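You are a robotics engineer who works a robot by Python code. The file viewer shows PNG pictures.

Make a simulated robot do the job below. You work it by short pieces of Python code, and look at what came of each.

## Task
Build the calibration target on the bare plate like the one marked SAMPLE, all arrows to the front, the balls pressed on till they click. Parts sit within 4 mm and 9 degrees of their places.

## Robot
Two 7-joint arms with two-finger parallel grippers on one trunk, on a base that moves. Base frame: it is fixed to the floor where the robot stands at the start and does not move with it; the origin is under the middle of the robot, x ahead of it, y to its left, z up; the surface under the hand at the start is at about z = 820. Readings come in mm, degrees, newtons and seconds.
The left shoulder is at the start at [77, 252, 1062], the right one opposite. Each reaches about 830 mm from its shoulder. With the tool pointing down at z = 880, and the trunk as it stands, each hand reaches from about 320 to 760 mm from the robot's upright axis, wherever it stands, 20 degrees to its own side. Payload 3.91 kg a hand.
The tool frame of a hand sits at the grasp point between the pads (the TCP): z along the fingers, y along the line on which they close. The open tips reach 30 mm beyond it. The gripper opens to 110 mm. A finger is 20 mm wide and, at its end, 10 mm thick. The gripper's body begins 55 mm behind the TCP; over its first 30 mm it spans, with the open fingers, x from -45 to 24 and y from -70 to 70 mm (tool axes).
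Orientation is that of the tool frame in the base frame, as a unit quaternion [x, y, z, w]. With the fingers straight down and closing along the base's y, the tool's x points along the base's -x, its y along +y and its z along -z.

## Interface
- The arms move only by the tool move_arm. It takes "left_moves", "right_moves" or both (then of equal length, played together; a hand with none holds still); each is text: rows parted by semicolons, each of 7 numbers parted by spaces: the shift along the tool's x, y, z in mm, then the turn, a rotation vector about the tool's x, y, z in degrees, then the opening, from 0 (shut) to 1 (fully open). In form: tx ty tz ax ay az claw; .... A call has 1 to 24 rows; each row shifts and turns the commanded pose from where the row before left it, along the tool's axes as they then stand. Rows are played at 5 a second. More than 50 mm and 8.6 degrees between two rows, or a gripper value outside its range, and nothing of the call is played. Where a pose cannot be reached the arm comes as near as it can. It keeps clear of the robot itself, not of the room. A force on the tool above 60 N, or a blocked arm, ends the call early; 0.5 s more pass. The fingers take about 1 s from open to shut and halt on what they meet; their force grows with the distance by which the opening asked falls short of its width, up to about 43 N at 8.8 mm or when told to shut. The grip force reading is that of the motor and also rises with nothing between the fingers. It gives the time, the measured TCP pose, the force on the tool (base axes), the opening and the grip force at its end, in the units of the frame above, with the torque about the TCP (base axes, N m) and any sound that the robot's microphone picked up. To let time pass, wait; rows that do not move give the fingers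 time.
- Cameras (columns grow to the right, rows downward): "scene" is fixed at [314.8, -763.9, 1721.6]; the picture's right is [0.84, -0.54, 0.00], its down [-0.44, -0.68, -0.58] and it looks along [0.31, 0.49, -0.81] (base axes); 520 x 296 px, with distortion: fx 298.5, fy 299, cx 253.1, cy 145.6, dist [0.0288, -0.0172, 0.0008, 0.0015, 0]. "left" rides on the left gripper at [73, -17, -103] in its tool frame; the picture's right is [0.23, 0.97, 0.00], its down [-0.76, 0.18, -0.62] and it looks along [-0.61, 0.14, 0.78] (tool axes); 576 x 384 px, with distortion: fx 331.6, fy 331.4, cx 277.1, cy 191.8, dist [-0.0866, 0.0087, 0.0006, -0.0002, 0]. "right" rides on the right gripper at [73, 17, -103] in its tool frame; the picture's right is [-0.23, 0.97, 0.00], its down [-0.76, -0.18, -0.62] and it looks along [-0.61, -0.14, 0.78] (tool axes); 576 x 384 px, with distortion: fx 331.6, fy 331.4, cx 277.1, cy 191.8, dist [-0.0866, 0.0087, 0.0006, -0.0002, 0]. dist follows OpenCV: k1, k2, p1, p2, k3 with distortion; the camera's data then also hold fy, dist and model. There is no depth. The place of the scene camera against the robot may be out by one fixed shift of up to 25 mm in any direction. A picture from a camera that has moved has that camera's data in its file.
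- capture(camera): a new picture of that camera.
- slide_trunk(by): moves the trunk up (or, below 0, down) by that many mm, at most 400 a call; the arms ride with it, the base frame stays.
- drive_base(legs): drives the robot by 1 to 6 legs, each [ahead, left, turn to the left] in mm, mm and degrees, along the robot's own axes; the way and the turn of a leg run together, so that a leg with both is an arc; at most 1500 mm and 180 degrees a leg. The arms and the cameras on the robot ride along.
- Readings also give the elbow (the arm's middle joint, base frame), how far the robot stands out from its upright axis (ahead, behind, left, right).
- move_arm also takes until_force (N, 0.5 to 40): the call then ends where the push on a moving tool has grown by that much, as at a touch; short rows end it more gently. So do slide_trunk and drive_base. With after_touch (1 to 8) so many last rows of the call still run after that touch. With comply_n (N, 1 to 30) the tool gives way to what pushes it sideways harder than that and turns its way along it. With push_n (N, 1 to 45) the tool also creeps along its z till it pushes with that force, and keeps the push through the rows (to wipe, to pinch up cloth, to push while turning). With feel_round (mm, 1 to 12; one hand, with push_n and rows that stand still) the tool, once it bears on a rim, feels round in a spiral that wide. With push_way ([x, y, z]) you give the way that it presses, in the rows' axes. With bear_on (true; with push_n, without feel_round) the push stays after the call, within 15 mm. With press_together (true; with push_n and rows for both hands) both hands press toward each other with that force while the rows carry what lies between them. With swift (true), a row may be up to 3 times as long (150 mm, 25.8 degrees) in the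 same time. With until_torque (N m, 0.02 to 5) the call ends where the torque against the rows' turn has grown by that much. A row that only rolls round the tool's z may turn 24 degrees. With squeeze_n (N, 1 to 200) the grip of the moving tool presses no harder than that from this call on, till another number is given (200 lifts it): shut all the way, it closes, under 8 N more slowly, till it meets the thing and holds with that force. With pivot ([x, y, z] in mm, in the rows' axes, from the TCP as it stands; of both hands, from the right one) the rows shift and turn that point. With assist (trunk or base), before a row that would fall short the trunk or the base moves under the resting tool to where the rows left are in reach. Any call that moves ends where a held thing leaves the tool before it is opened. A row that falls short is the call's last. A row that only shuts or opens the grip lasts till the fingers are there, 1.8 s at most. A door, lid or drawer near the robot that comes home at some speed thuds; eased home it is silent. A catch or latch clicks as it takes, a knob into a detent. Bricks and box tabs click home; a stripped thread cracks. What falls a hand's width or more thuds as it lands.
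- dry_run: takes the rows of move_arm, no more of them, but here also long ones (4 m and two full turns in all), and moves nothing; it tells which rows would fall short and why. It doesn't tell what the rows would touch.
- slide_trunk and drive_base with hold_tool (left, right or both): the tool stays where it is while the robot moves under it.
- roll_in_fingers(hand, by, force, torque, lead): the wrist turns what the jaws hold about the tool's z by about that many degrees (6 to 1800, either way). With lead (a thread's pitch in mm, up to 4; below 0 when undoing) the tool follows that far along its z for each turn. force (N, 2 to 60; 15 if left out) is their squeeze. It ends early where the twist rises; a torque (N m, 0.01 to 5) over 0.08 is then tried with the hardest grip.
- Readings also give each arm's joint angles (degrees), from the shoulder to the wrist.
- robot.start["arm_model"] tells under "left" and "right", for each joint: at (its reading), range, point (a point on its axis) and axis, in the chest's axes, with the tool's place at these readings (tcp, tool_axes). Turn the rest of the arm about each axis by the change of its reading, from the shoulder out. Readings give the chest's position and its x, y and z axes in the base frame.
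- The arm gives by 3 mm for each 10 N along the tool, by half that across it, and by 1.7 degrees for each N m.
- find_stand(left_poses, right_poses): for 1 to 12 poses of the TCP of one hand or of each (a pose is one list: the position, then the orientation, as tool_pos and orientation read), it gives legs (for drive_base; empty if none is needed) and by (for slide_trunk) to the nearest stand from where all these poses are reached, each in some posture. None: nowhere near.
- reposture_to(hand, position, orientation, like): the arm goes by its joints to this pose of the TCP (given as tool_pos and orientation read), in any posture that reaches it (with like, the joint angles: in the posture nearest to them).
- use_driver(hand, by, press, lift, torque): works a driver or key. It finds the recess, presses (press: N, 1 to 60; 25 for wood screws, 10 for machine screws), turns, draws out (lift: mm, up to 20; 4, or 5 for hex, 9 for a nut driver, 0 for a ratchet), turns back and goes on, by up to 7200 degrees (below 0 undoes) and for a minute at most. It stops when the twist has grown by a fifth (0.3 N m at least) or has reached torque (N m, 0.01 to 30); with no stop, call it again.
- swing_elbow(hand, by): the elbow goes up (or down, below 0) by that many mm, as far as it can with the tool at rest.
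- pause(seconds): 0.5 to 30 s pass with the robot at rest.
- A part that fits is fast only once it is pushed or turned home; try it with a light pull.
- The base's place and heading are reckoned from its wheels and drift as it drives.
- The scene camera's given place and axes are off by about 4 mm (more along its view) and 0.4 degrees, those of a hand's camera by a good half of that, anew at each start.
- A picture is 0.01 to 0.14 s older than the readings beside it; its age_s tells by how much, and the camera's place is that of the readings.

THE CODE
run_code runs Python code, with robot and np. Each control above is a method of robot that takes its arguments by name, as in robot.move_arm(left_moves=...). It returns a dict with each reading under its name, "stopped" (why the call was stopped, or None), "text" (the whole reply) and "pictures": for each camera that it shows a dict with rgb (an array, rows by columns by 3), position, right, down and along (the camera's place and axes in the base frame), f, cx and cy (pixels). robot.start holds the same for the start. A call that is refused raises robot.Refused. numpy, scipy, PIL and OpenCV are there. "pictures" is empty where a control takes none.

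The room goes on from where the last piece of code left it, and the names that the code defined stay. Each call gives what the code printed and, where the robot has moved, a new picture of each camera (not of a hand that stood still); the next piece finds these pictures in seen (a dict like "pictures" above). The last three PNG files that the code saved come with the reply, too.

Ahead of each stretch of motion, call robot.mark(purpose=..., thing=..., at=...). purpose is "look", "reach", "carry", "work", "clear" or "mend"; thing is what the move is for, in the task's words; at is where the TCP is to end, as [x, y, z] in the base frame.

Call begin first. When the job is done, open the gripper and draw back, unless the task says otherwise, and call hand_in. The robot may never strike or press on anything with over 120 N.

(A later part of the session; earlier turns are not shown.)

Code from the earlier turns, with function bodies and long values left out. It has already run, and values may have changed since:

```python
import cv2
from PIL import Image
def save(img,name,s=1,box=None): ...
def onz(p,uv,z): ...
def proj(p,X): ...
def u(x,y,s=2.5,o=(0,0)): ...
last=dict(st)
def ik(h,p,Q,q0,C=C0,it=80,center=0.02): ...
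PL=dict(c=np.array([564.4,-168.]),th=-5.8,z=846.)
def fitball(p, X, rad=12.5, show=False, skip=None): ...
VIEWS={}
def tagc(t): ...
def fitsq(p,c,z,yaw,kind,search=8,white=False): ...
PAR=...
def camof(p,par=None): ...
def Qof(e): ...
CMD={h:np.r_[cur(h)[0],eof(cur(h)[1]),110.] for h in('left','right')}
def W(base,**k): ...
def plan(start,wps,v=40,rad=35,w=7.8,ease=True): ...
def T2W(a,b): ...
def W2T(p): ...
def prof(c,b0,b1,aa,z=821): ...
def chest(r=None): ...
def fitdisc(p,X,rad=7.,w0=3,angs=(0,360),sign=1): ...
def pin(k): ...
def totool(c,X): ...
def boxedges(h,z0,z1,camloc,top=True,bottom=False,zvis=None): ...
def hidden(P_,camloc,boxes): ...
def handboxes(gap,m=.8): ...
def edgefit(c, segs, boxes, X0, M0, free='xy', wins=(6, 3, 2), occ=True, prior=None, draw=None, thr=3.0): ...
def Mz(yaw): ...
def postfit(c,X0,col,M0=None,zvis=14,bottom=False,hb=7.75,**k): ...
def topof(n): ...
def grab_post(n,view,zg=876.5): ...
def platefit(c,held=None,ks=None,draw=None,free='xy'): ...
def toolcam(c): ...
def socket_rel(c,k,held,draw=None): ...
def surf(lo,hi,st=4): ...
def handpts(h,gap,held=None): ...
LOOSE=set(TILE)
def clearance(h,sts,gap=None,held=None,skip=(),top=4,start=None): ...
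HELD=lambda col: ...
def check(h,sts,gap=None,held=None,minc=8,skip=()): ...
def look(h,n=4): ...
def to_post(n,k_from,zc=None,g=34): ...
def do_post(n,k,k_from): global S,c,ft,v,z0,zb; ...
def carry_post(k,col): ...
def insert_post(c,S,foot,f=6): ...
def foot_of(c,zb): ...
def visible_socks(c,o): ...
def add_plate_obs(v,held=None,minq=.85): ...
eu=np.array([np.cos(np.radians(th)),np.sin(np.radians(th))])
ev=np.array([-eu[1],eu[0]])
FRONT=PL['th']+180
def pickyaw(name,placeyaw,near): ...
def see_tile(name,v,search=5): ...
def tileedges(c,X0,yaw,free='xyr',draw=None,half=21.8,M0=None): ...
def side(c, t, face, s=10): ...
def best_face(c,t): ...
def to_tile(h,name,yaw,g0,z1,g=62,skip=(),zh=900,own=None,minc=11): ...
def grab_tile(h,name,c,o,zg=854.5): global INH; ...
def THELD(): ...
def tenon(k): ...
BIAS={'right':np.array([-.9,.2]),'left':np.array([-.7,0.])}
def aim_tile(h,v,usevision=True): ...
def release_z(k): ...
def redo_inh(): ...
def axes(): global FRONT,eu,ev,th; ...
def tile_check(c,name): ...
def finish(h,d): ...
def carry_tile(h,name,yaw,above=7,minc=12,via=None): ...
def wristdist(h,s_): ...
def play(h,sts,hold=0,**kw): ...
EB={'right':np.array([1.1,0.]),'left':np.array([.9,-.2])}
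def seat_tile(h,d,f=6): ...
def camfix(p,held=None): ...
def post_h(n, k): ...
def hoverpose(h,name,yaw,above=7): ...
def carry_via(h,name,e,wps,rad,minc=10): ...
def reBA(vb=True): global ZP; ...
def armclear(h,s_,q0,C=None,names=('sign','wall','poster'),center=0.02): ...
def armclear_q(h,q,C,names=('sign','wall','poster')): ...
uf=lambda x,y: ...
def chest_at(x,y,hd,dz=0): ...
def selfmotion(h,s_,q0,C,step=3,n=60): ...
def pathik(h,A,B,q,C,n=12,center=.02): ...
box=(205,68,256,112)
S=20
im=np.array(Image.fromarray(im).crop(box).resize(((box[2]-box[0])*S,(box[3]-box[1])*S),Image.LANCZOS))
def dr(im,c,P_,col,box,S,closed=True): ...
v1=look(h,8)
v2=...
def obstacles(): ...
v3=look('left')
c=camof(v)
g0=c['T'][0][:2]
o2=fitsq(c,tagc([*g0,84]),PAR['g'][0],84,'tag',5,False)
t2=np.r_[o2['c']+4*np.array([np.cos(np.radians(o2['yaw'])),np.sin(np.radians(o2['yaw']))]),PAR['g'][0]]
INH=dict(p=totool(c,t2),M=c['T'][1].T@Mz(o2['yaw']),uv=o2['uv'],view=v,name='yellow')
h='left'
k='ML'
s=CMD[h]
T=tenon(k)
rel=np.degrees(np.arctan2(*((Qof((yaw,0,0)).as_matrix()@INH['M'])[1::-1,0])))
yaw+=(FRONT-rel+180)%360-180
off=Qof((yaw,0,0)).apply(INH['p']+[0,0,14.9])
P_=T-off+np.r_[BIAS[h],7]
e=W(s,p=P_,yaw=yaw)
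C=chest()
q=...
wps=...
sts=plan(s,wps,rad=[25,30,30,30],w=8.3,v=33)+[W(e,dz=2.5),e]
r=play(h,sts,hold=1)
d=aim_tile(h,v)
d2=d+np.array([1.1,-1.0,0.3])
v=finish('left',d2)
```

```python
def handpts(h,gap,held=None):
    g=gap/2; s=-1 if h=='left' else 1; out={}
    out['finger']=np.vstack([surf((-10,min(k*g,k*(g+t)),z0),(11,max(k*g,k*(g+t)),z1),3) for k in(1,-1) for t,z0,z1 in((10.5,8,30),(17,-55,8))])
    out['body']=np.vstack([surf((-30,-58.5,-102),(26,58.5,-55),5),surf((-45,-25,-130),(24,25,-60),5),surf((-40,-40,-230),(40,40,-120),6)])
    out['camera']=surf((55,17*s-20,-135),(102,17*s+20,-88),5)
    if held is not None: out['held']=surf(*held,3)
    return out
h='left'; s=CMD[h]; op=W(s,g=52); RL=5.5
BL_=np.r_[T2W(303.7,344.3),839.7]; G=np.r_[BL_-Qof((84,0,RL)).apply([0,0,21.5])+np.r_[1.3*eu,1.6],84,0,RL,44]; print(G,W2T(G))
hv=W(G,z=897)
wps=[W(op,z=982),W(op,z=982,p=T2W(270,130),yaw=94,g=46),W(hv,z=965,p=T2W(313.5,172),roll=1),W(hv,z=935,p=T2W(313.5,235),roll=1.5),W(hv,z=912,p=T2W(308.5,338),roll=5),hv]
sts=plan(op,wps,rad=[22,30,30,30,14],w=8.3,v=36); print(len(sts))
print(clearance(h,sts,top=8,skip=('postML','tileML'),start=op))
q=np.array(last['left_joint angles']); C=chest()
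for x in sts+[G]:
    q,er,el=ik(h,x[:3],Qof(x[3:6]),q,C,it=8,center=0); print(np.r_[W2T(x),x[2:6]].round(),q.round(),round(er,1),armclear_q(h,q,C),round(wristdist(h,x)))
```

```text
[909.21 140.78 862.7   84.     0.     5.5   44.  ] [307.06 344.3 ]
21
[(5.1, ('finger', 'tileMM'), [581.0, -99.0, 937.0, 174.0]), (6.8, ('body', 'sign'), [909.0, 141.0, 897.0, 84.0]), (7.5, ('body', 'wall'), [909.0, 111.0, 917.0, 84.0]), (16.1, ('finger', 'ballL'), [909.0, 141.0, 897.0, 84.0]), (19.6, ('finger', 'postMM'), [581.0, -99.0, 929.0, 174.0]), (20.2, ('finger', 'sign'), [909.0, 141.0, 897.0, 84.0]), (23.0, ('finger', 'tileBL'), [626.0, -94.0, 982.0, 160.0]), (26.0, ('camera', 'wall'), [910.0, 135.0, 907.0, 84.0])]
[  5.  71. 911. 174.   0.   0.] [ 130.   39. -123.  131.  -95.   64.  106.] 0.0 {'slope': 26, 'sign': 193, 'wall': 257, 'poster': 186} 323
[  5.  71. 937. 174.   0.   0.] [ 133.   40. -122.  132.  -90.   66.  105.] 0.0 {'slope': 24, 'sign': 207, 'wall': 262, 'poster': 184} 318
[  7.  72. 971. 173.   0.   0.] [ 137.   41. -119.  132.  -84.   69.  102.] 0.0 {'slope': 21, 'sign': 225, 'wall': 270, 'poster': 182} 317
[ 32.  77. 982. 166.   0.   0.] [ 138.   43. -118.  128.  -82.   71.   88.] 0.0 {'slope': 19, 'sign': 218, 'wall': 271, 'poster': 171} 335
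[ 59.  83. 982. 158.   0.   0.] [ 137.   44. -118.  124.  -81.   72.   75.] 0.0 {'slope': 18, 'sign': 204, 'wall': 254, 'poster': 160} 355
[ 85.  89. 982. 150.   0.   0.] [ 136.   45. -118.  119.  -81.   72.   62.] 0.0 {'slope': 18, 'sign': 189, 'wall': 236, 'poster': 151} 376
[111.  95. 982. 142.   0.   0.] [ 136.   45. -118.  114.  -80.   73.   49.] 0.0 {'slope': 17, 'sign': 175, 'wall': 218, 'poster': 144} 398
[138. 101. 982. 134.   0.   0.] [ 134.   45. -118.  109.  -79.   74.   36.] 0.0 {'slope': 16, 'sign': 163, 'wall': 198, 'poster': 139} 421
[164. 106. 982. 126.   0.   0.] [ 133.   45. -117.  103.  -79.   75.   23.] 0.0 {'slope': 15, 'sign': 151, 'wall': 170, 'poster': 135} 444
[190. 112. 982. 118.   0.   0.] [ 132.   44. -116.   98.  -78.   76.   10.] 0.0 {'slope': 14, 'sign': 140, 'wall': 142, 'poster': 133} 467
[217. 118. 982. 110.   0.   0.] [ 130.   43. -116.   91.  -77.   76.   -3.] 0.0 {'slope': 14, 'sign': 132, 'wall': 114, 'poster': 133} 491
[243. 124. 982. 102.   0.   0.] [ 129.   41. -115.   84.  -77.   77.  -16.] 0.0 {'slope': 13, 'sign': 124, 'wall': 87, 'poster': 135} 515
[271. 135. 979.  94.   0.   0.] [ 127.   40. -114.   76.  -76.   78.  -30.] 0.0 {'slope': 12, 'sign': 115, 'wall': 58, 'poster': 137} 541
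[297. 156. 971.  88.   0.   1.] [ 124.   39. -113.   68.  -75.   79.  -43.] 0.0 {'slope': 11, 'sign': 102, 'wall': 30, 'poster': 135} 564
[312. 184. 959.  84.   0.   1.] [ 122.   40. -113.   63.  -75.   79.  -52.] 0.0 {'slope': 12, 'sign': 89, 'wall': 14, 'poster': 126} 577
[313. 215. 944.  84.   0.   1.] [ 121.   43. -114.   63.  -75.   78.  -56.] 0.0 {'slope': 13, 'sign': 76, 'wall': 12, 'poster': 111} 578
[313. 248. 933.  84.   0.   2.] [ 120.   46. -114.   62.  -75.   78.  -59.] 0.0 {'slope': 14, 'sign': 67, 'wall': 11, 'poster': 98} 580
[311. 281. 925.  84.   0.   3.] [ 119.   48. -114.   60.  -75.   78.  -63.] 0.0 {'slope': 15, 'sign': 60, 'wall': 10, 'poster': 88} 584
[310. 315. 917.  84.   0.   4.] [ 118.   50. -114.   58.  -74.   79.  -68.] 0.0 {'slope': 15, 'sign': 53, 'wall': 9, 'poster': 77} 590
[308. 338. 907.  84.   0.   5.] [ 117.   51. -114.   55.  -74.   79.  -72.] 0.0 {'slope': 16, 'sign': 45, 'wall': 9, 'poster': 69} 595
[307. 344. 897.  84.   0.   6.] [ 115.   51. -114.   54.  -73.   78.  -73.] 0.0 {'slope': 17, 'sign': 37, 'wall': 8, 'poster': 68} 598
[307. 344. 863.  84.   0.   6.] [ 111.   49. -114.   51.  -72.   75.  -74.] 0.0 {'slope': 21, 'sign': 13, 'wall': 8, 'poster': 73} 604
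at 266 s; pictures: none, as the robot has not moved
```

```python
from scipy.ndimage import gaussian_filter
v4=INH['view']
def wallimg(vv,a,bb,zz):
    c=camof(vv); B_,Z_=np.meshgrid(bb,zz); P3=np.c_[PL['c']+a*eu+B_.ravel()[:,None]*ev,Z_.ravel()]; uv=proj(c,P3).astype(np.float32)
    g=np.log(vv['f32'].mean(2)); m=np.zeros(g.shape,np.uint8); cv2.fillPoly(m,[np.array([[2,2],[205,2],[190,80],[155,82],[110,112],[55,185],[2,185]])],1)
    ok=((P3-c['position'])@c['along']>20)
    U,V=uv[:,0].reshape(B_.shape),uv[:,1].reshape(B_.shape)
    return cv2.remap(g,U,V,cv2.INTER_LINEAR),(cv2.remap(m,U,V,cv2.INTER_NEAREST)>0)&ok.reshape(B_.shape)
def hp(im,m,s1=1.5,s2=9):
    mf=m.astype(float); f=lambda s:gaussian_filter(im*mf,s)/np.maximum(gaussian_filter(mf,s),1e-3); return (f(s1)-f(s2))*mf
bb=np.arange(190,400,1.); zz=np.arange(1060,830,-1.)
vs=[v1,v2,v3,v4]
from scipy.ndimage import binary_erosion
for a in range(370,402,2):
    I=[wallimg(x,a,bb,zz) for x in vs]; H=[hp(*x) for x in I]; out=[]
    for i,j in((0,1),(0,2),(1,2),(1,3),(2,3)):
        m=binary_erosion(I[i][1]&I[j][1],iterations=5); out.append(np.corrcoef(H[i][m],H[j][m])[0,1] if m.sum()>200 else np.nan)
    print(a,np.round(out,2))
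I=[wallimg(x,385,bb,zz) for x in vs]; save(np.hstack([np.clip(128+hp(*x)*4000,0,255).astype(np.uint8) for x in I]),'a.png',2)
```

```text
370 [-0.07 -0.03  0.3  -0.02 -0.17]
372 [-0.02 -0.    0.2  -0.06 -0.13]
374 [0.11 0.03 0.23 0.07 0.22]
376 [0.33 0.1  0.27 0.19 0.27]
378 [0.16 0.23 0.3  0.29 0.34]
380 [0.22 0.27 0.27 0.4  0.31]
382 [0.13 0.33 0.25 0.34 0.26]
384 [0.09 0.37 0.22 0.28 0.16]
386 [ 0.03  0.26  0.17  0.07 -0.  ]
388 [ 0.01  0.13  0.14 -0.42 -0.2 ]
390 [ 0.02 -0.    0.13 -0.62 -0.35]
392 [ 0.02 -0.1   0.12 -0.6  -0.43]
394 [-0.03 -0.15  0.11 -0.35 -0.47]
396 [-0.08 -0.17  0.11 -0.13 -0.47]
398 [-0.14 -0.17  0.1   0.12 -0.42]
400 [-0.18 -0.17  0.09  0.29 -0.32]
at 266 s; pictures: a.png
```

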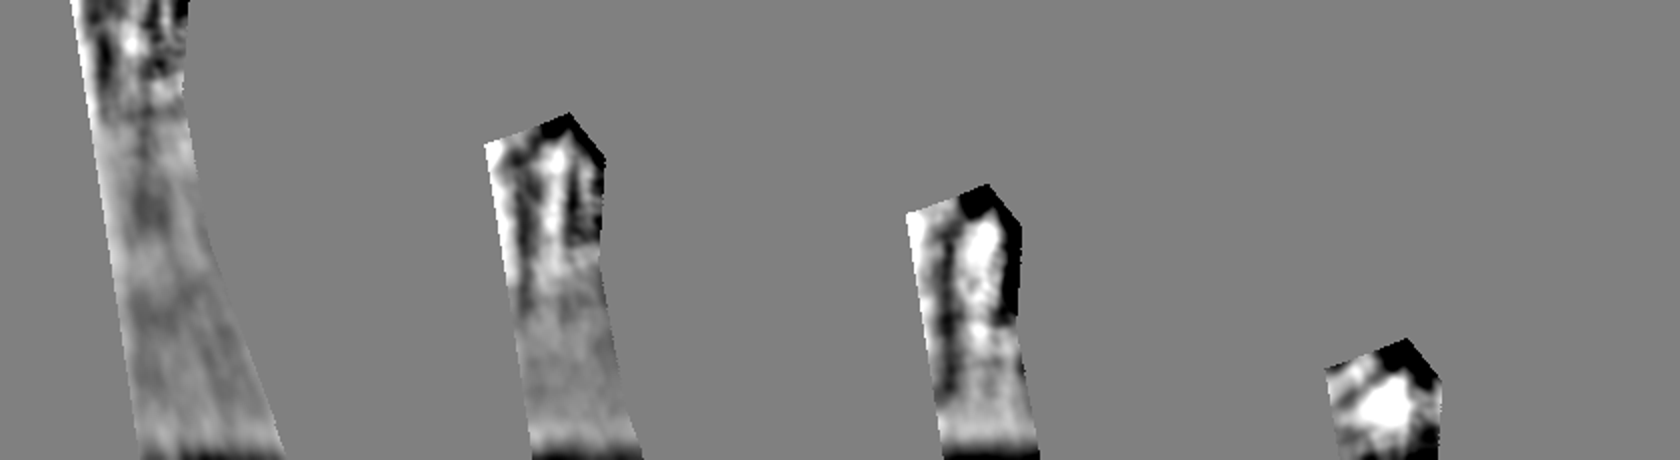

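```python
aa=np.arange(355,405,.25); rows=[]; img=np.full((620,1000,3),255,np.uint8)
cols=[(255,0,0),(0,160,0),(0,0,255),(200,0,200),(0,160,160),(120,120,0),(0,0,0),(255,128,0)]
for (n,vv,b0,b1),col in zip((('v1',v1,262,300),('v2',v2,245,270),('v3',v3,240,262),('v4',v4,228,250),('L160',VIEWS['L160'],110,160),('L174',VIEWS['L174'],250,330),('L2',VIEWS['L2'],-130,-90)),cols):
    c=camof(vv); p=prof(c,b0,b1,aa); p=p/p[-20:].mean(); ac=W2T(c['position'])[0]; zc=c['position'][2]
    g=gaussian_filter(p,3); dg=np.gradient(g); i0=np.searchsorted(aa,372); i=i0+dg[i0:].argmax(); im_=np.searchsorted(aa,368)+g[np.searchsorted(aa,368):].argmin()
    print(n,round(ac),round(zc),'min',aa[im_],'rise',aa[i]); rows.append((ac,zc,aa[im_],aa[i]))
    cv2.polylines(img,[np.c_[(aa-355)*20,600-(p-.55)*1000].astype(np.int32)],False,col,1,cv2.LINE_AA)
for a in range(355,405,5): cv2.line(img,((a-355)*20,0),((a-355)*20,620),(200,200,200)); cv2.putText(img,str(a),((a-355)*20,615),0,.45,(0,0,0))
Image.fromarray(img).save('a.png')
```

```text
v1 325 1157 min 375.5 rise 383.75
v2 326 1071 min 374.25 rise 381.75
v3 328 1033 min 373.5 rise 375.75
v4 328 956 min 369.75 rise 372.0
L160 287 1002 min 368.0 rise 372.25
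L174 87 1182 min 404.75 rise 381.25
L2 111 1132 min 368.0 rise 385.5
at 266 s; pictures: a.png
```

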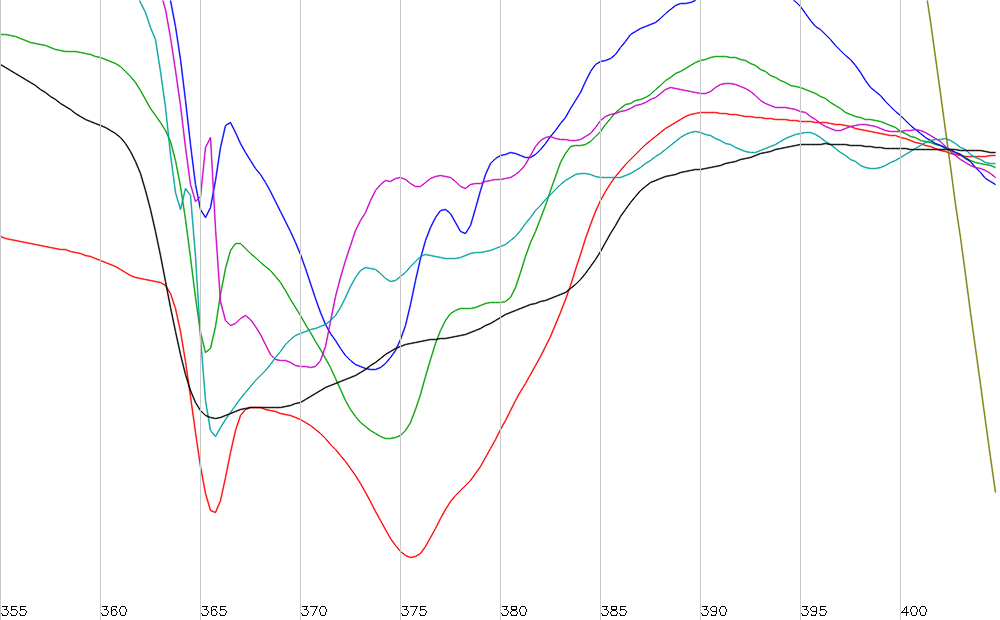

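```python
_obs4=obstacles
def obstacles():
    B=_obs4(); B['wall']=(np.array([380.4,-2000,0.]),np.array([500,2000,2500.])); return B
RL=5.; G=np.r_[BL_-Qof((84,0,RL)).apply([0,0,21.5])+np.r_[1.3*eu,1.6],84,0,RL,44]; hv=W(G,z=897)
ent=W(hv,z=945,p=T2W(313.6,196),roll=1.5)
wps=[W(op,z=982),W(op,z=982,p=T2W(255,120),yaw=95,g=46),W(ent,z=962,p=T2W(313.6,160),roll=1),ent]
sts=plan(op,wps,rad=[22,30,26],w=8.3,v=38); print(len(sts))
check(h,sts,minc=4,skip=('postML','tileML'))
robot.mark(purpose='clear',thing='yellow tile',at=[s[0],s[1],975])
r=play(h,[op])
robot.mark(purpose='reach',thing='ball',at=list(G[:3]))
r=play(h,sts); print(r['left_joint angles'],r['left_elbow'],W2T(r['left_tool_pos'])); v5=look(h); save(v5['rgb'],'a.png',2)
c=camof(v5); fb=fitball(c,BL_); print(fb,W2T(onz(c,fb['uv'],839.7)))
C=chest(); q2,er2,el2=pathik('left',CMD['left'],G,np.array(r['left_joint angles']),C); print(q2.round(),armclear_q('left',q2,C))
```

```text
16
 clearance [(5.1, ('finger', 'tileMM'), [581.0, -99.0, 931.0, 174.0]), (5.6, ('body', 'wall'), [900.0, -7.0, 945.0, 84.0])]
 t=266.4 left [580.5 -98.5 899.8] [173.93   0.46  -0.09] cmd [580.5  -99.41 899.3  173.84   0.     0.    52.  ] F [-1.0, -0.4, 0.1] M [-0.01, -0.02, 0.01] gap 52.2 0.0 stop: None
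    left_mean force [0.0, 0.2, 0.81]
    right_mean force [-0.11, 0.01, 0.04]
    left joints allow a turn about the tool's z of [280.0, -60.0]
 t=270.1 left [899.   -6.5 944.8] [84.   -0.26  1.77] cmd [900.24  -7.39 945.    84.     0.     1.5   44.  ] F [-0.6, -0.1, -0.3] M [0.0, 0.02, 0.01] gap 43.9 0.1 stop: None
    left joints allow a turn about the tool's z of [110.0, -230.0]
[120.5, 40.3, -112.9, 61.5, -74.9, 78.4, -54.6] [663.0, 172.1, 1196.3] [312.28 196.75]
{'uv': array([243.19, 239.76]), 'r': np.float64(13.378265631941327), 'q': np.float64(0.10756292688813954)} [303.26 345.71]
[ 111.   50. -114.   52.  -73.   74.  -74.] {'slope': 21, 'sign': 14, 'wall': 7, 'poster': 72}
at 270 s; pictures: scene, left, a.png
```

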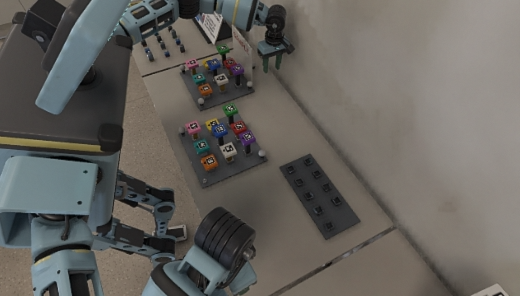

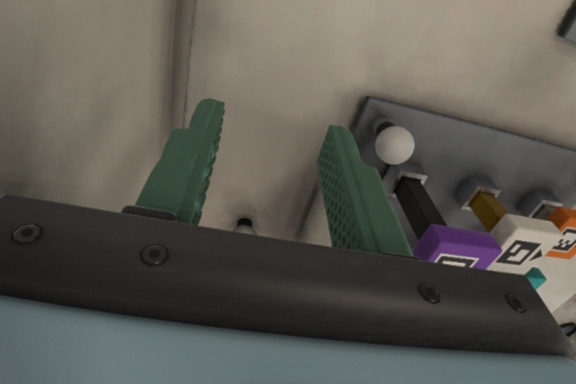

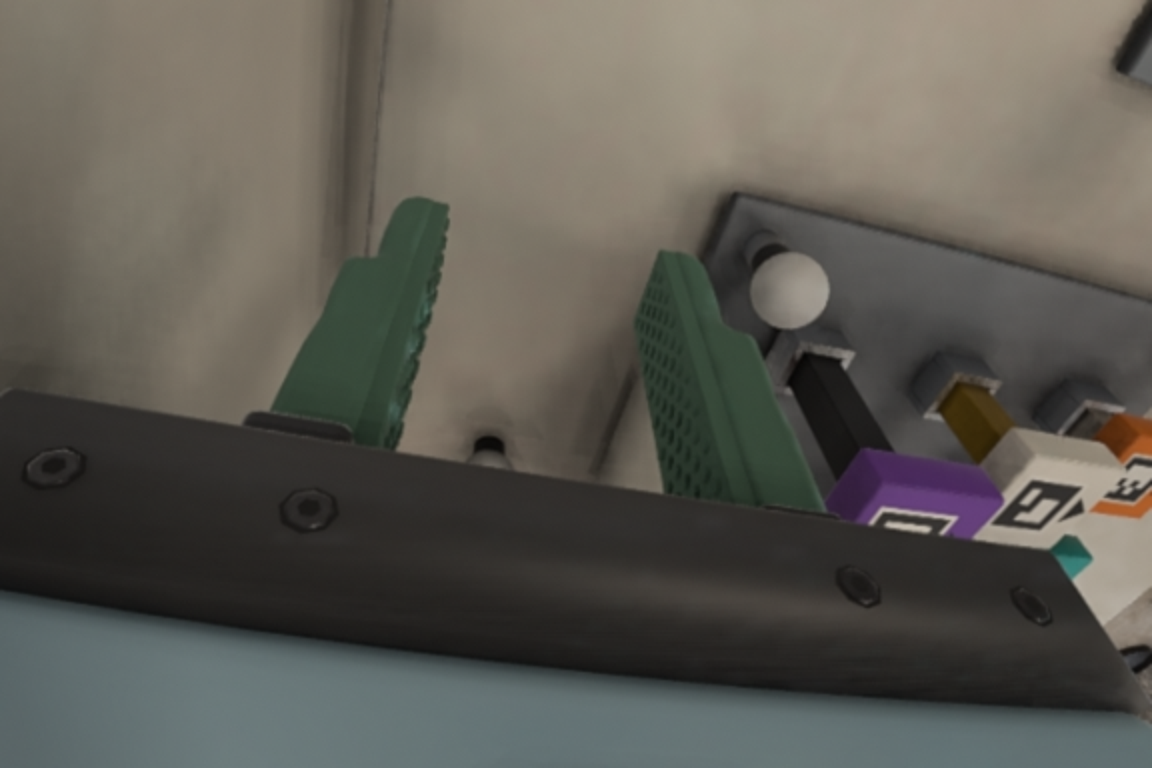

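```python
G[5]=4.75; hv=W(G,z=897); s=CMD[h]
sts=plan(s,[W(hv,z=930,p=T2W(312.2,250),roll=2),W(hv,z=909,p=T2W(307.8,339),roll=4.4),hv],v=17,rad=[30,12]); print(len(sts))
check(h,sts,minc=4)
r=play(h,sts,hold=1); print(r['left_joint angles'],r['left_elbow'],W2T(r['left_tool_pos'])); v6=look(h,8); save(v6['rgb'],'a.png',2)
c=camof(v6); fb6=fitball(c,BL_); X=onz(c,fb6['uv'],839.7); print(fb6,W2T(X),'tool',totool(c,X),'tcp',W2T(c['T'][0]),c['T'][0][2])
C=chest(); q2,er2,el2=pathik('left',CMD['left'],G,np.array(r['left_joint angles']),C); print(q2.round(),armclear_q('left',q2,C))
```

```text
12
 clearance [(5.7, ('body', 'wall'), [901.0, -2.0, 944.0, 84.0]), (5.8, ('body', 'sign'), [909.0, 141.0, 897.0, 84.0])]
 t=272.9 left [906.8 141.7 895.6] [84.   -0.08  4.54] cmd [909.03 140.8  897.    84.     0.     4.75  44.  ] F [0.5, -0.4, 0.0] M [0.02, 0.02, -0.01] gap 43.9 0.1 stop: None
    left joints allow a turn about the tool's z of [100.0, -250.0]
[114.6, 52.4, -112.2, 55.8, -75.5, 77.6, -71.9] [641.3, 237.5, 1167.9] [304.56 344.96]
{'uv': array([266.87, 104.12]), 'r': np.float64(12.478099702675868), 'q': np.float64(0.07971537677405344)} [303.74 343.98] tool [ 1.25 -3.49 55.66] tcp [304.69 345.26] 895.4631439000545
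[ 110.   50. -112.   52.  -75.   75.  -73.] {'slope': 20, 'sign': 13, 'wall': 8, 'poster': 70}
at 273 s; pictures: scene, left, a.png
```

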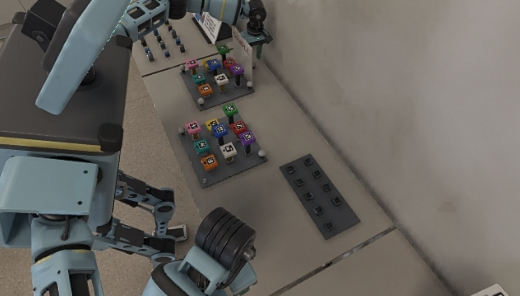

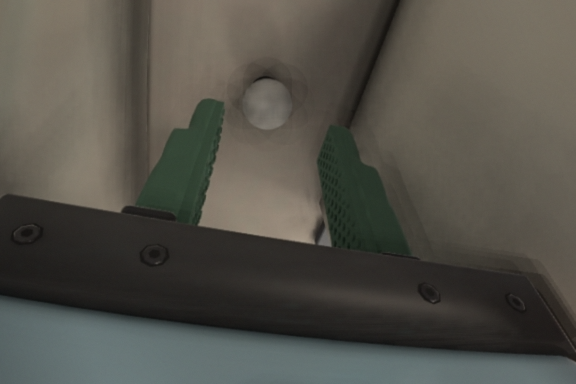

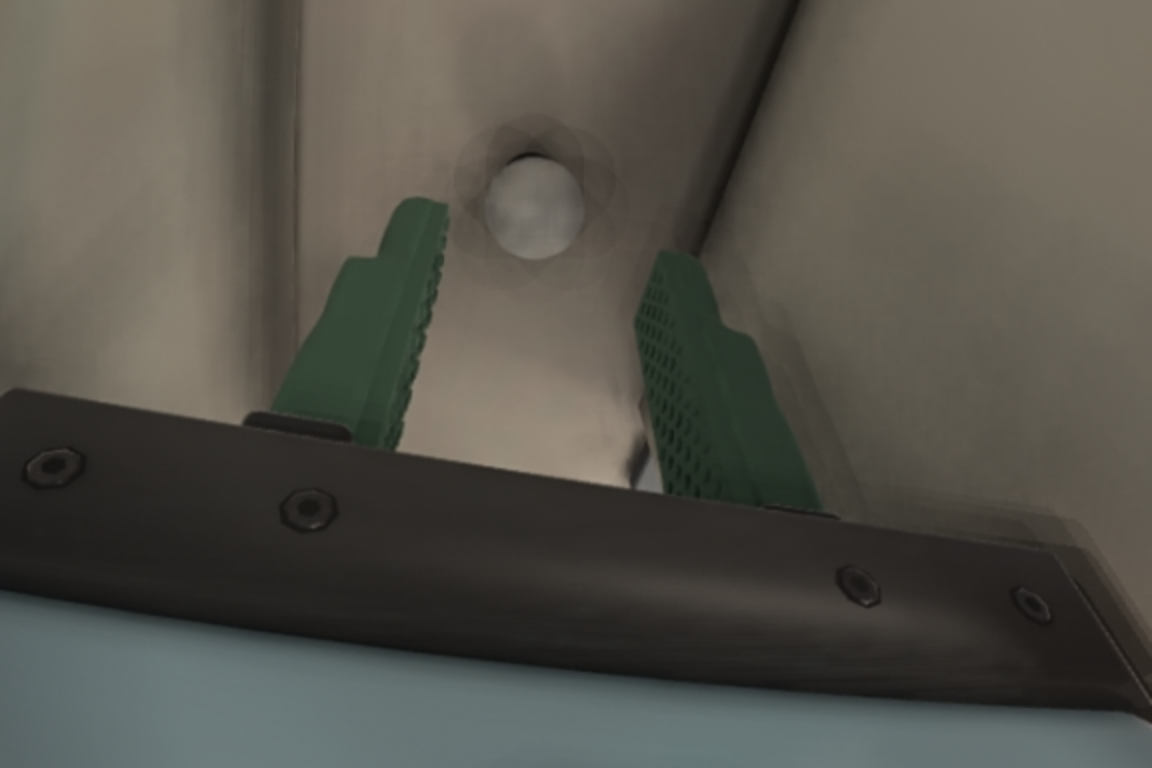

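```python
G2=W(G,p=G[:2]+0.8*eu-1.0*ev)
r=play(h,[W(G2,z=888),W(G2,z=874),G2],until_force=5); print(r['left_joint angles'],W2T(r['left_tool_pos']))
v7=look(h,6); c=camof(v7); fb7=fitball(c,BL_); X=onz(c,fb7['uv'],839.7); pt=totool(c,X); print(fb7,W2T(X),'tool',pt)
if not r['stopped'] and abs(pt[1])<1.6 and abs(pt[0])<2.5:
    r=play(h,[W(G2,g=34),W(G2,g=27),W(G2,g=0)]); v8=look(h,8); save(v8['rgb'],'a.png',5,(190,90,370,220))
    c=camof(v8); fb8=fitball(c,X); X8=onz(c,fb8['uv'],839.7); print(fb8,W2T(X8),'tool',totool(c,X8))
```

```text
t=274.8 left [907.6 141.1 862. ] [84.   -0.08  4.54] cmd [909.72 139.73 862.72  84.     0.     4.75  44.  ] F [-0.4, 0.1, -0.4] M [-0.02, -0.02, 0.01] gap 43.9 0.1 stop: None
    left joints allow a turn about the tool's z of [100.0, -250.0]
[110.1, 50.4, -111.6, 52.4, -74.9, 74.4, -73.4] [305.42 344.45]
{'uv': array([274.08, 141.66]), 'r': np.float64(12.619502800782058), 'q': np.float64(0.06522727269241615)} [303.62 344.47] tool [-0.23  0.59 22.01]
 t=276.0 left [907.9 139.1 861.2] [83.74  0.21  5.04] cmd [909.72 139.73 862.72  84.     0.     4.75   0.  ] F [0.2, 0.1, 0.4] M [-0.01, -0.02, 0.01] gap 22.6 43.1 stop: None
    left_mean force [-0.09, -0.07, 0.1]
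    right_mean force [0.1, -0.12, -0.26]
    left joints allow a turn about the tool's z of [100.0, -250.0]
{'uv': array([273.51, 140.8 ]), 'r': np.float64(12.68575603442771), 'q': np.float64(0.0912742722675084)} [304.05 342.59] tool [ 0.43  0.2  21.46]
at 276 s; pictures: scene, left, a.png
```

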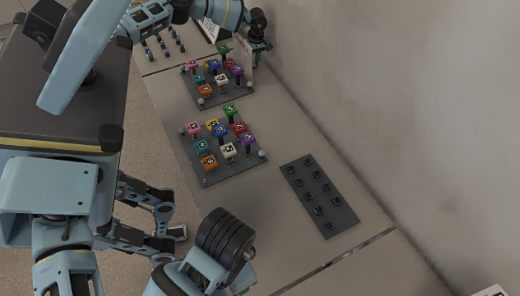

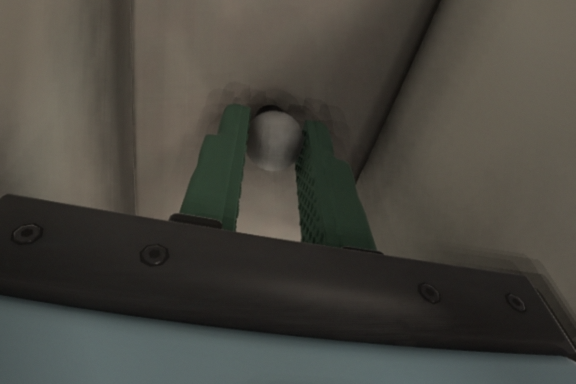

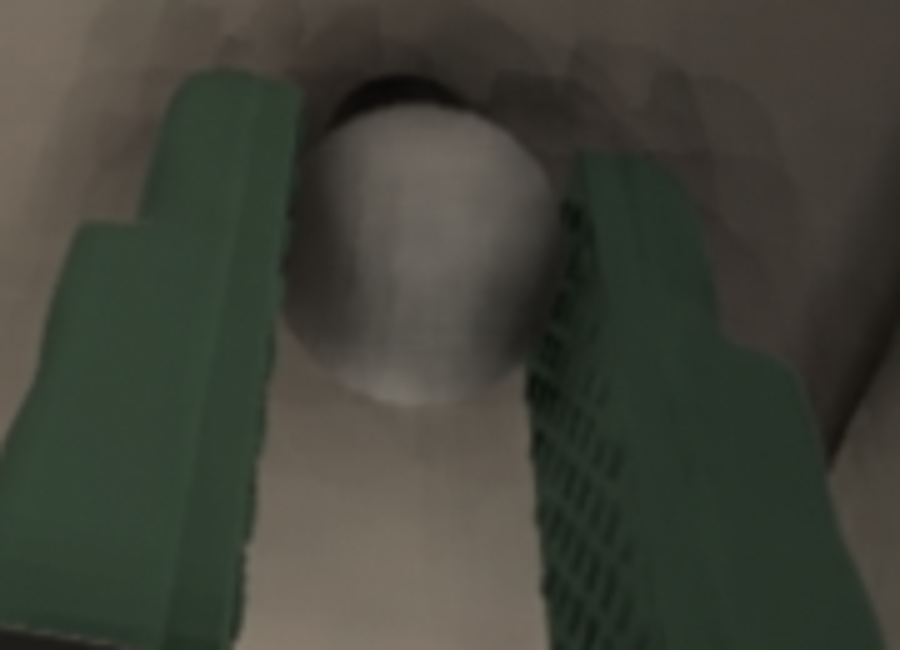

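```python
BALL_L=False; pB=totool(c,X8); axB=c['T'][1].T@[0,0,1.]; s=CMD[h]
HB=((-12.5,-12.5,9),(12.5,12.5,41.5))
seat=np.r_[pin('FR')[:2]+[1.3,-0.8],839.3+19.4]; print(pin('FR'))
eF=W(s,p=seat-Qof((39,0,5)).apply(pB)+[1.0,0,30],yaw=39,roll=4.9); print(eF)
wps=[W(s,z=905,p=T2W(308.6,338)),W(s,z=935,p=T2W(313.0,255),roll=2),W(s,z=962,p=T2W(313.6,165),roll=1.5),W(s,z=992,p=T2W(240,105),roll=2,yaw=78),W(eF,z=992,p=T2W(-70,-85),yaw=43),W(eF,z=955),eF]
p1=plan(s,wps[:2]+[W(s,z=953,p=T2W(313.4,195),roll=1.7)],v=19,rad=[14,30]); print(len(p1))
# one flowing path: slow in the slot, faster outside
def plan2(s,wps,rad,vf,w=8.3):
    D=np.array([s]+plan(s,wps,v=4.5,rad=rad,w=w,ease=False)); cs=np.r_[0,np.cumsum([max(np.linalg.norm((B-A)[:3])/vf(B),np.linalg.norm((B-A)[3:6])/w) for A,B in zip(D[:-1],D[1:])])]; T=cs[-1]
    for n in range(4,99):
        ws=np.ones(n); ws[0]=ws[-1]=.35; ws[1]=ws[-2]=.75
        if ws.sum()>=T: break
    return [np.array([np.interp(x,cs,D[:,j]) for j in range(7)]) for x in np.cumsum(ws)/ws.sum()*T]
sts=plan2(s,wps,[14,30,30,40,30,20],lambda B:np.interp(W2T(B)[1],[150,215],[46,25])); print(len(sts))
print(clearance(h,sts,23,HB,top=8))
q=np.array(last['left_joint angles']); C=chest()
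for x in sts:
    q,er,el=ik(h,x[:3],Qof(x[3:6]),q,C,it=8,center=0); print(np.r_[W2T(x),x[2:6]].round(),q.round(),round(er,1),armclear_q(h,q,C),round(wristdist(h,x)))
check(h,sts+[W(eF,dz=-31)],23,HB,-99)
```

```text
[ 449.22 -270.12  839.4 ]
[ 453.15 -272.25  910.06   39.      0.      4.9     0.  ]
12
23
[(5.1, ('body', 'wall'), [910.0, 124.0, 908.0, 84.0]), (6.8, ('body', 'sign'), [910.0, 139.0, 871.0, 84.0]), (7.0, ('held', 'tileFR'), [453.0, -272.0, 910.0, 39.0]), (11.4, ('finger', 'tileFR'), [453.0, -272.0, 910.0, 39.0]), (21.4, ('held', 'tileMM'), [582.0, -203.0, 992.0, 53.0]), (23.9, ('held', 'tileBL'), [678.0, -157.0, 992.0, 63.0]), (24.0, ('camera', 'wall'), [910.0, 124.0, 908.0, 84.0]), (26.9, ('held', 'tileBR'), [606.0, -191.0, 992.0, 55.0])]
[308. 342. 871.  84.   0.   5.] [ 113.   50. -115.   53.  -73.   75.  -73.] 0.0 {'slope': 20, 'sign': 19, 'wall': 7, 'poster': 72} 601
[308. 340. 889.  84.   0.   5.] [ 115.   51. -115.   54.  -73.   77.  -72.] 0.0 {'slope': 18, 'sign': 31, 'wall': 7, 'poster': 71} 597
[309. 328. 908.  84.   0.   4.] [ 117.   51. -115.   56.  -74.   78.  -70.] 0.0 {'slope': 16, 'sign': 46, 'wall': 7, 'poster': 73} 593
[310. 305. 917.  84.   0.   4.] [ 119.   50. -115.   59.  -74.   78.  -67.] 0.0 {'slope': 15, 'sign': 53, 'wall': 7, 'poster': 81} 588
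[312. 282. 925.  84.   0.   3.] [ 120.   48. -114.   60.  -75.   78.  -64.] 0.0 {'slope': 15, 'sign': 60, 'wall': 8, 'poster': 88} 583
[313. 260. 933.  84.   0.   2.] [ 121.   47. -114.   62.  -75.   78.  -61.] 0.0 {'slope': 14, 'sign': 67, 'wall': 8, 'poster': 95} 581
[313. 237. 940.  84.   0.   2.] [ 121.   45. -114.   62.  -75.   78.  -58.] 0.0 {'slope': 13, 'sign': 73, 'wall': 9, 'poster': 103} 579
[313. 213. 948.  84.   0.   2.] [ 122.   42. -114.   62.  -75.   79.  -56.] 0.0 {'slope': 13, 'sign': 79, 'wall': 9, 'poster': 113} 579
[313. 185. 956.  84.   0.   2.] [ 122.   39. -113.   62.  -74.   79.  -53.] 0.0 {'slope': 12, 'sign': 86, 'wall': 9, 'poster': 129} 580
[297. 152. 969.  83.   0.   2.] [ 124.   38. -113.   67.  -74.   80.  -49.] 0.0 {'slope': 11, 'sign': 99, 'wall': 24, 'poster': 140} 568
[264. 125. 982.  80.   0.   2.] [ 127.   39. -113.   76.  -75.   80.  -43.] 0.0 {'slope': 11, 'sign': 118, 'wall': 56, 'poster': 144} 542
[229.  99. 990.  77.   0.   2.] [ 129.   39. -112.   84.  -75.   80.  -39.] 0.0 {'slope': 11, 'sign': 136, 'wall': 91, 'poster': 153} 515
[192.  75. 992.  73.   0.   2.] [ 130.   39. -112.   92.  -75.   80.  -35.] 0.0 {'slope': 12, 'sign': 153, 'wall': 130, 'poster': 164} 488
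[154.  52. 992.  68.   0.   3.] [ 130.   37. -112.   99.  -76.   79.  -31.] 0.0 {'slope': 13, 'sign': 170, 'wall': 170, 'poster': 180} 463
[116.  29. 992.  64.   0.   3.] [ 131.   35. -111.  104.  -76.   78.  -28.] 0.0 {'slope': 14, 'sign': 191, 'wall': 198, 'poster': 202} 441
[ 78.   6. 992.  60.   0.   4.] [ 131.   31. -110.  109.  -75.   77.  -25.] 0.0 {'slope': 14, 'sign': 214, 'wall': 223, 'poster': 227} 423
[ 40. -18. 992.  55.   0.   4.] [ 131.   27. -109.  112.  -75.   76.  -22.] 0.0 {'slope': 15, 'sign': 237, 'wall': 242, 'poster': 257} 409
[  2. -41. 992.  51.   0.   4.] [ 131.   22. -107.  114.  -75.   76.  -19.] 0.0 {'slope': 16, 'sign': 246, 'wall': 246, 'poster': 289} 399
[-36. -64. 992.  47.   0.   5.] [ 131.   16. -106.  115.  -74.   75.  -16.] 0.0 {'slope': 16, 'sign': 255, 'wall': 252, 'poster': 324} 394
[-72. -88. 985.  43.   0.   5.] [ 130.   10. -104.  115.  -74.   74.  -14.] 0.0 {'slope': 17, 'sign': 268, 'wall': 262, 'poster': 362} 395
[ -99. -110.  958.   40.    0.    5.] [ 127.    3. -106.  113.  -77.   72.  -12.] 0.0 {'slope': 19, 'sign': 274, 'wall': 272, 'poster': 397} 403
[-103. -114.  926.   39.    0.    5.] [ 124.    1. -109.  112.  -81.   69.  -11.] 0.0 {'slope': 22, 'sign': 266, 'wall': 274, 'poster': 406} 408
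[-103. -114.  910.   39.    0.    5.] [ 123.    1. -111.  111.  -83.   68.  -11.] 0.0 {'slope': 23, 'sign': 260, 'wall': 273, 'poster': 408} 410
 clearance [(5.1, ('body', 'wall'), [910.0, 124.0, 908.0, 84.0]), (6.8, ('body', 'sign'), [910.0, 139.0, 871.0, 84.0])]
at 276 s; pictures: scene
```

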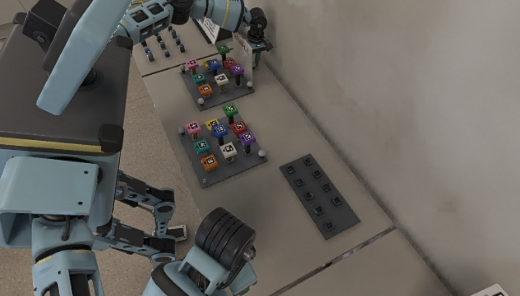

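```python
robot.mark(purpose='carry',thing='ball',at=list(eF[:3]-[0,0,30]))
r=play(h,sts,hold=1); print(r['left_joint angles'],r['chest position']); v9=look(h,8); save(v9['rgb'],'a.png',2)
c=camof(v9); T,M=c['T']; fb9=fitball(c,T+M@pB); print(fb9,fb8['uv'],'axis',np.degrees(M@axB)[:2])
fd=fitdisc(c,np.r_[seat[:2],839.4],angs=(100,340)); print(fd,fd['c']-seat[:2],'ball',T+M@pB); tile_check(c,'orange'); print(platefit(c,held=HB,free='xyz')['v'])
im=np.clip(v9['f32']*1.5,0,255).astype(np.uint8); box=(200,50,350,180); S=6; im=np.array(Image.fromarray(im).crop(box).resize((150*S,130*S),Image.BICUBIC))
an=np.radians(np.arange(0,360,10)); dr(im,c,np.c_[fd['c']+fd['r']*np.c_[np.cos(an),np.sin(an)],np.full(36,839.4)],(0,255,0),box,S); Image.fromarray(im).save('b.png')
```

```text
t=281.0 left [ 450.8 -272.2  908.3] [39.2  -0.3   4.97] cmd [ 453.15 -272.25  910.06   39.      0.      4.9     0.  ] F [0.0, -0.2, 0.1] M [-0.01, -0.03, 0.01] gap 22.6 42.9 stop: None
    left joints allow a turn about the tool's z of [160.0, -190.0]
[122.8, 0.7, -110.5, 111.6, -83.1, 68.3, -10.6] [219.9, -124.4, 1177.8]
{'uv': array([273.22, 140.81]), 'r': np.float64(12.622459548383135), 'q': np.float64(0.10093929656777334)} [273.51 140.8 ] axis [0.24 0.37]
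{'c': array([ 448.64, -269.86]), 'r': np.float64(6.7873077951529925), 'uv': array([267.81,  96.1 ]), 'q': np.float64(0.09369049933327123)} [-1.88  1.06] ball [ 449.12 -270.7   887.25]
 placed orange off [-0.04 -1.68] yaw off -0.0 scale 0.968 q 0.41
Traceback (most recent call last):
  File "code137", line 4, in <module>
    fd=fitdisc(c,np.r_[seat[:2],839.4],angs=(100,340)); print(fd,fd['c']-seat[:2],'ball',T+M@pB); tile_check(c,'orange'); print(platefit(c,held=HB,free='xyz')['v'])
                                                                                                                                ~~~~~~~~~~~~~~~~~~~~~~~~~~~~~~^^^^^
TypeError: 'NoneType' object is not subscriptable
at 281 s; pictures: scene, left, a.png
```

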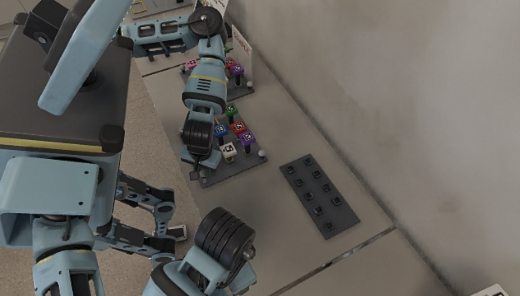

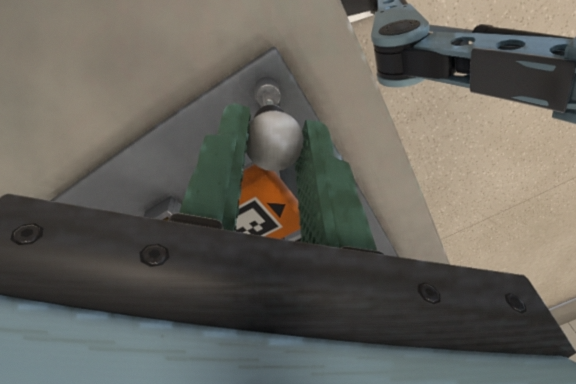

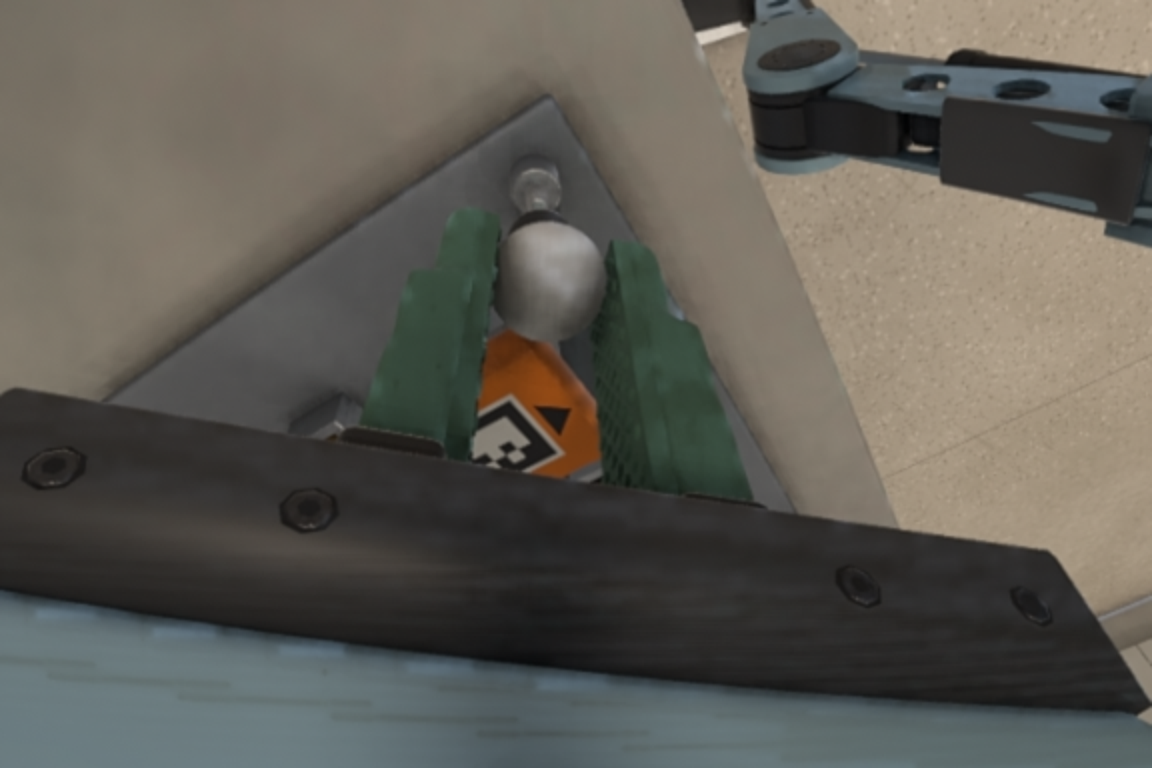

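```python
im=np.clip(v9['f32']*1.5,0,255).astype(np.uint8); box=(235,40,305,130); S=11; im=np.array(Image.fromarray(im).crop(box).resize((70*S,90*S),Image.BICUBIC)); im0=im.copy()
an=np.radians(np.arange(0,360,10)); ring=lambda cc,r_,z:np.c_[cc+r_*np.c_[np.cos(an),np.sin(an)],np.full(36,z)]
dr(im,c,ring(fd['c'],fd['r'],839.4),(0,255,0),box,S); dr(im,c,ring(fd['c'],fd['r'],826.5),(255,255,0),box,S); dr(im,c,ring(fd['c'],3,839.4),(0,255,255),box,S)
B0=T+M@pB; dr(im,c,ring(B0[:2],7,B0[2]-19.4),(255,0,0),box,S)
Image.fromarray(np.hstack([im0,im])).save('b.png')
print('corner',W2T(onz(c,u(551,96,2),826.8)),'pedestal',W2T(fd['c']),'ball',W2T(B0))
```

```text
corner [-123.96 -128.05] pedestal [-108.13 -112.18] ball [-107.56 -112.97]
at 281 s; pictures: b.png
```

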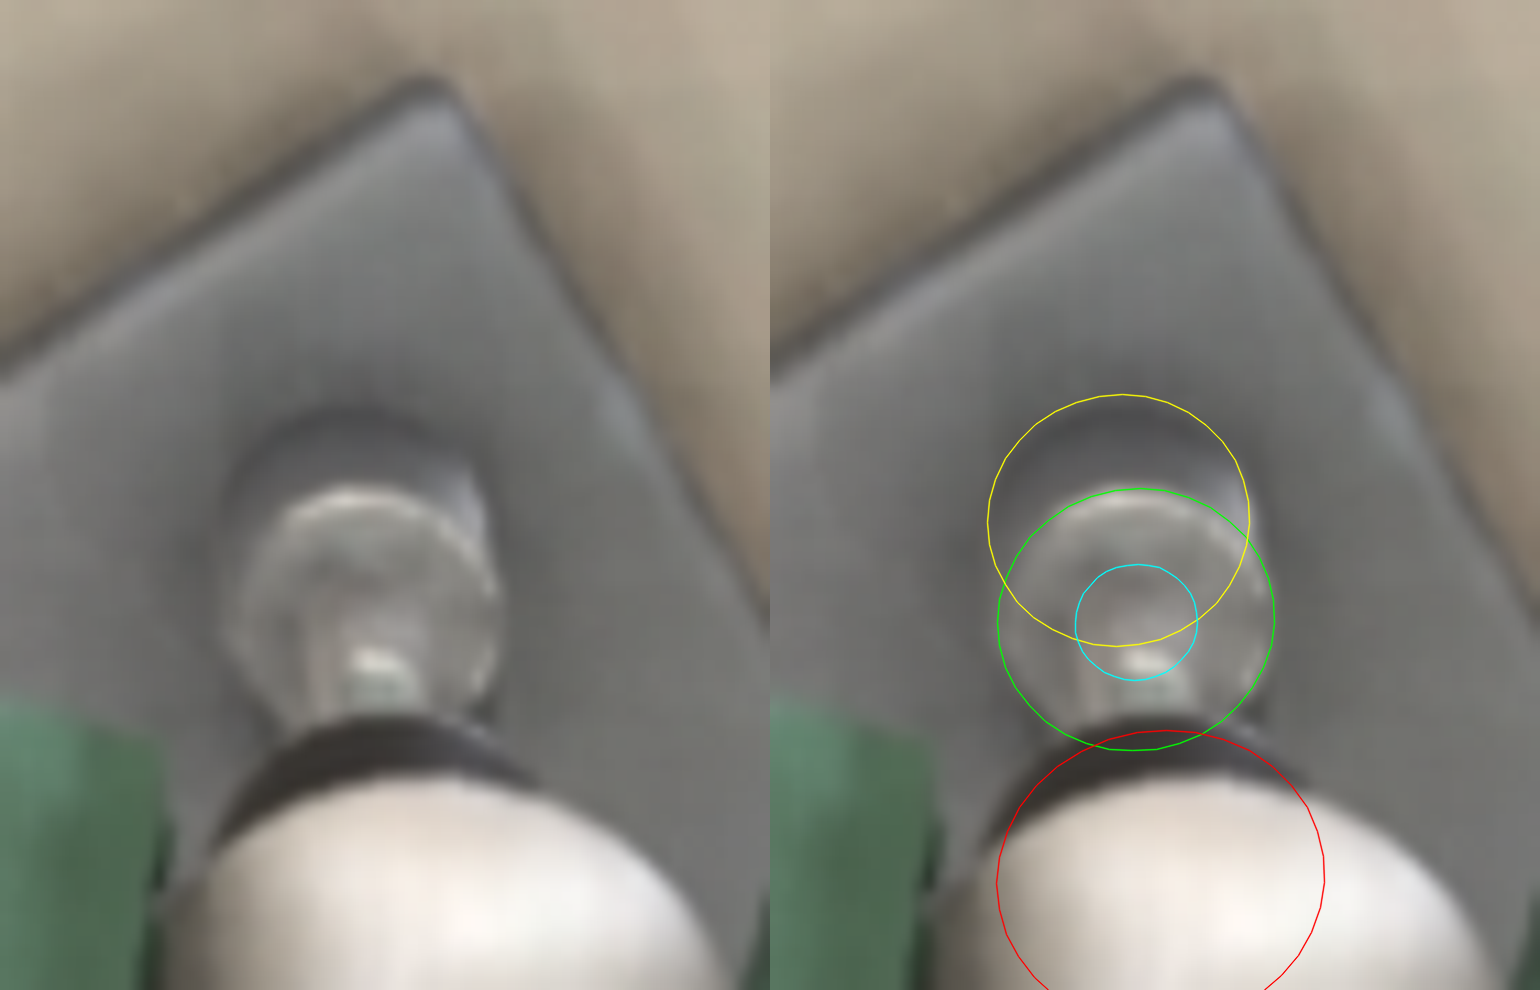

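```python
s=CMD[h]; a=W(s,p=s[:2]+[-0.9,0.85]); zs_=s[2]-28.5
robot.mark(purpose='work',thing='ball',at=[a[0],a[1],zs_])
r=play(h,[W(a,dz=-5),W(a,dz=-12)]+[W(a,z=z) for z in np.arange(s[2]-16,zs_-5,-2.)],until_force=10); print(r.get('heard'),[k for k in r if 'heard' in k or 'sound' in k])
v10=look(h,6); c=camof(v10); T,M=c['T']; fb10=fitball(c,T+M@pB); print(fb10['uv'],fb9['uv'],'ball',T+M@pB); save(v10['rgb'],'a.png',5,(190,70,370,220))
```

```text
t=283.4 left [ 452.  -270.8  888.6] [39.2  -0.23  4.83] cmd [ 452.25 -271.4   888.6    39.      0.      4.9     0.  ] F [-0.1, -0.1, 1.0] M [-0.06, 0.01, 0.02] gap 22.6 43.0 stop: stopped in row 9 (left hand): the force on the tool changed by as much as was asked; the commanded pose now lies on the row's line, as far along as the tool got
    left joints allow a turn about the tool's z of [160.0, -180.0]
None []
[273.31 140.8 ] [273.22 140.81] ball [ 450.65 -269.84  866.75]
at 283 s; pictures: scene, left, a.png
```

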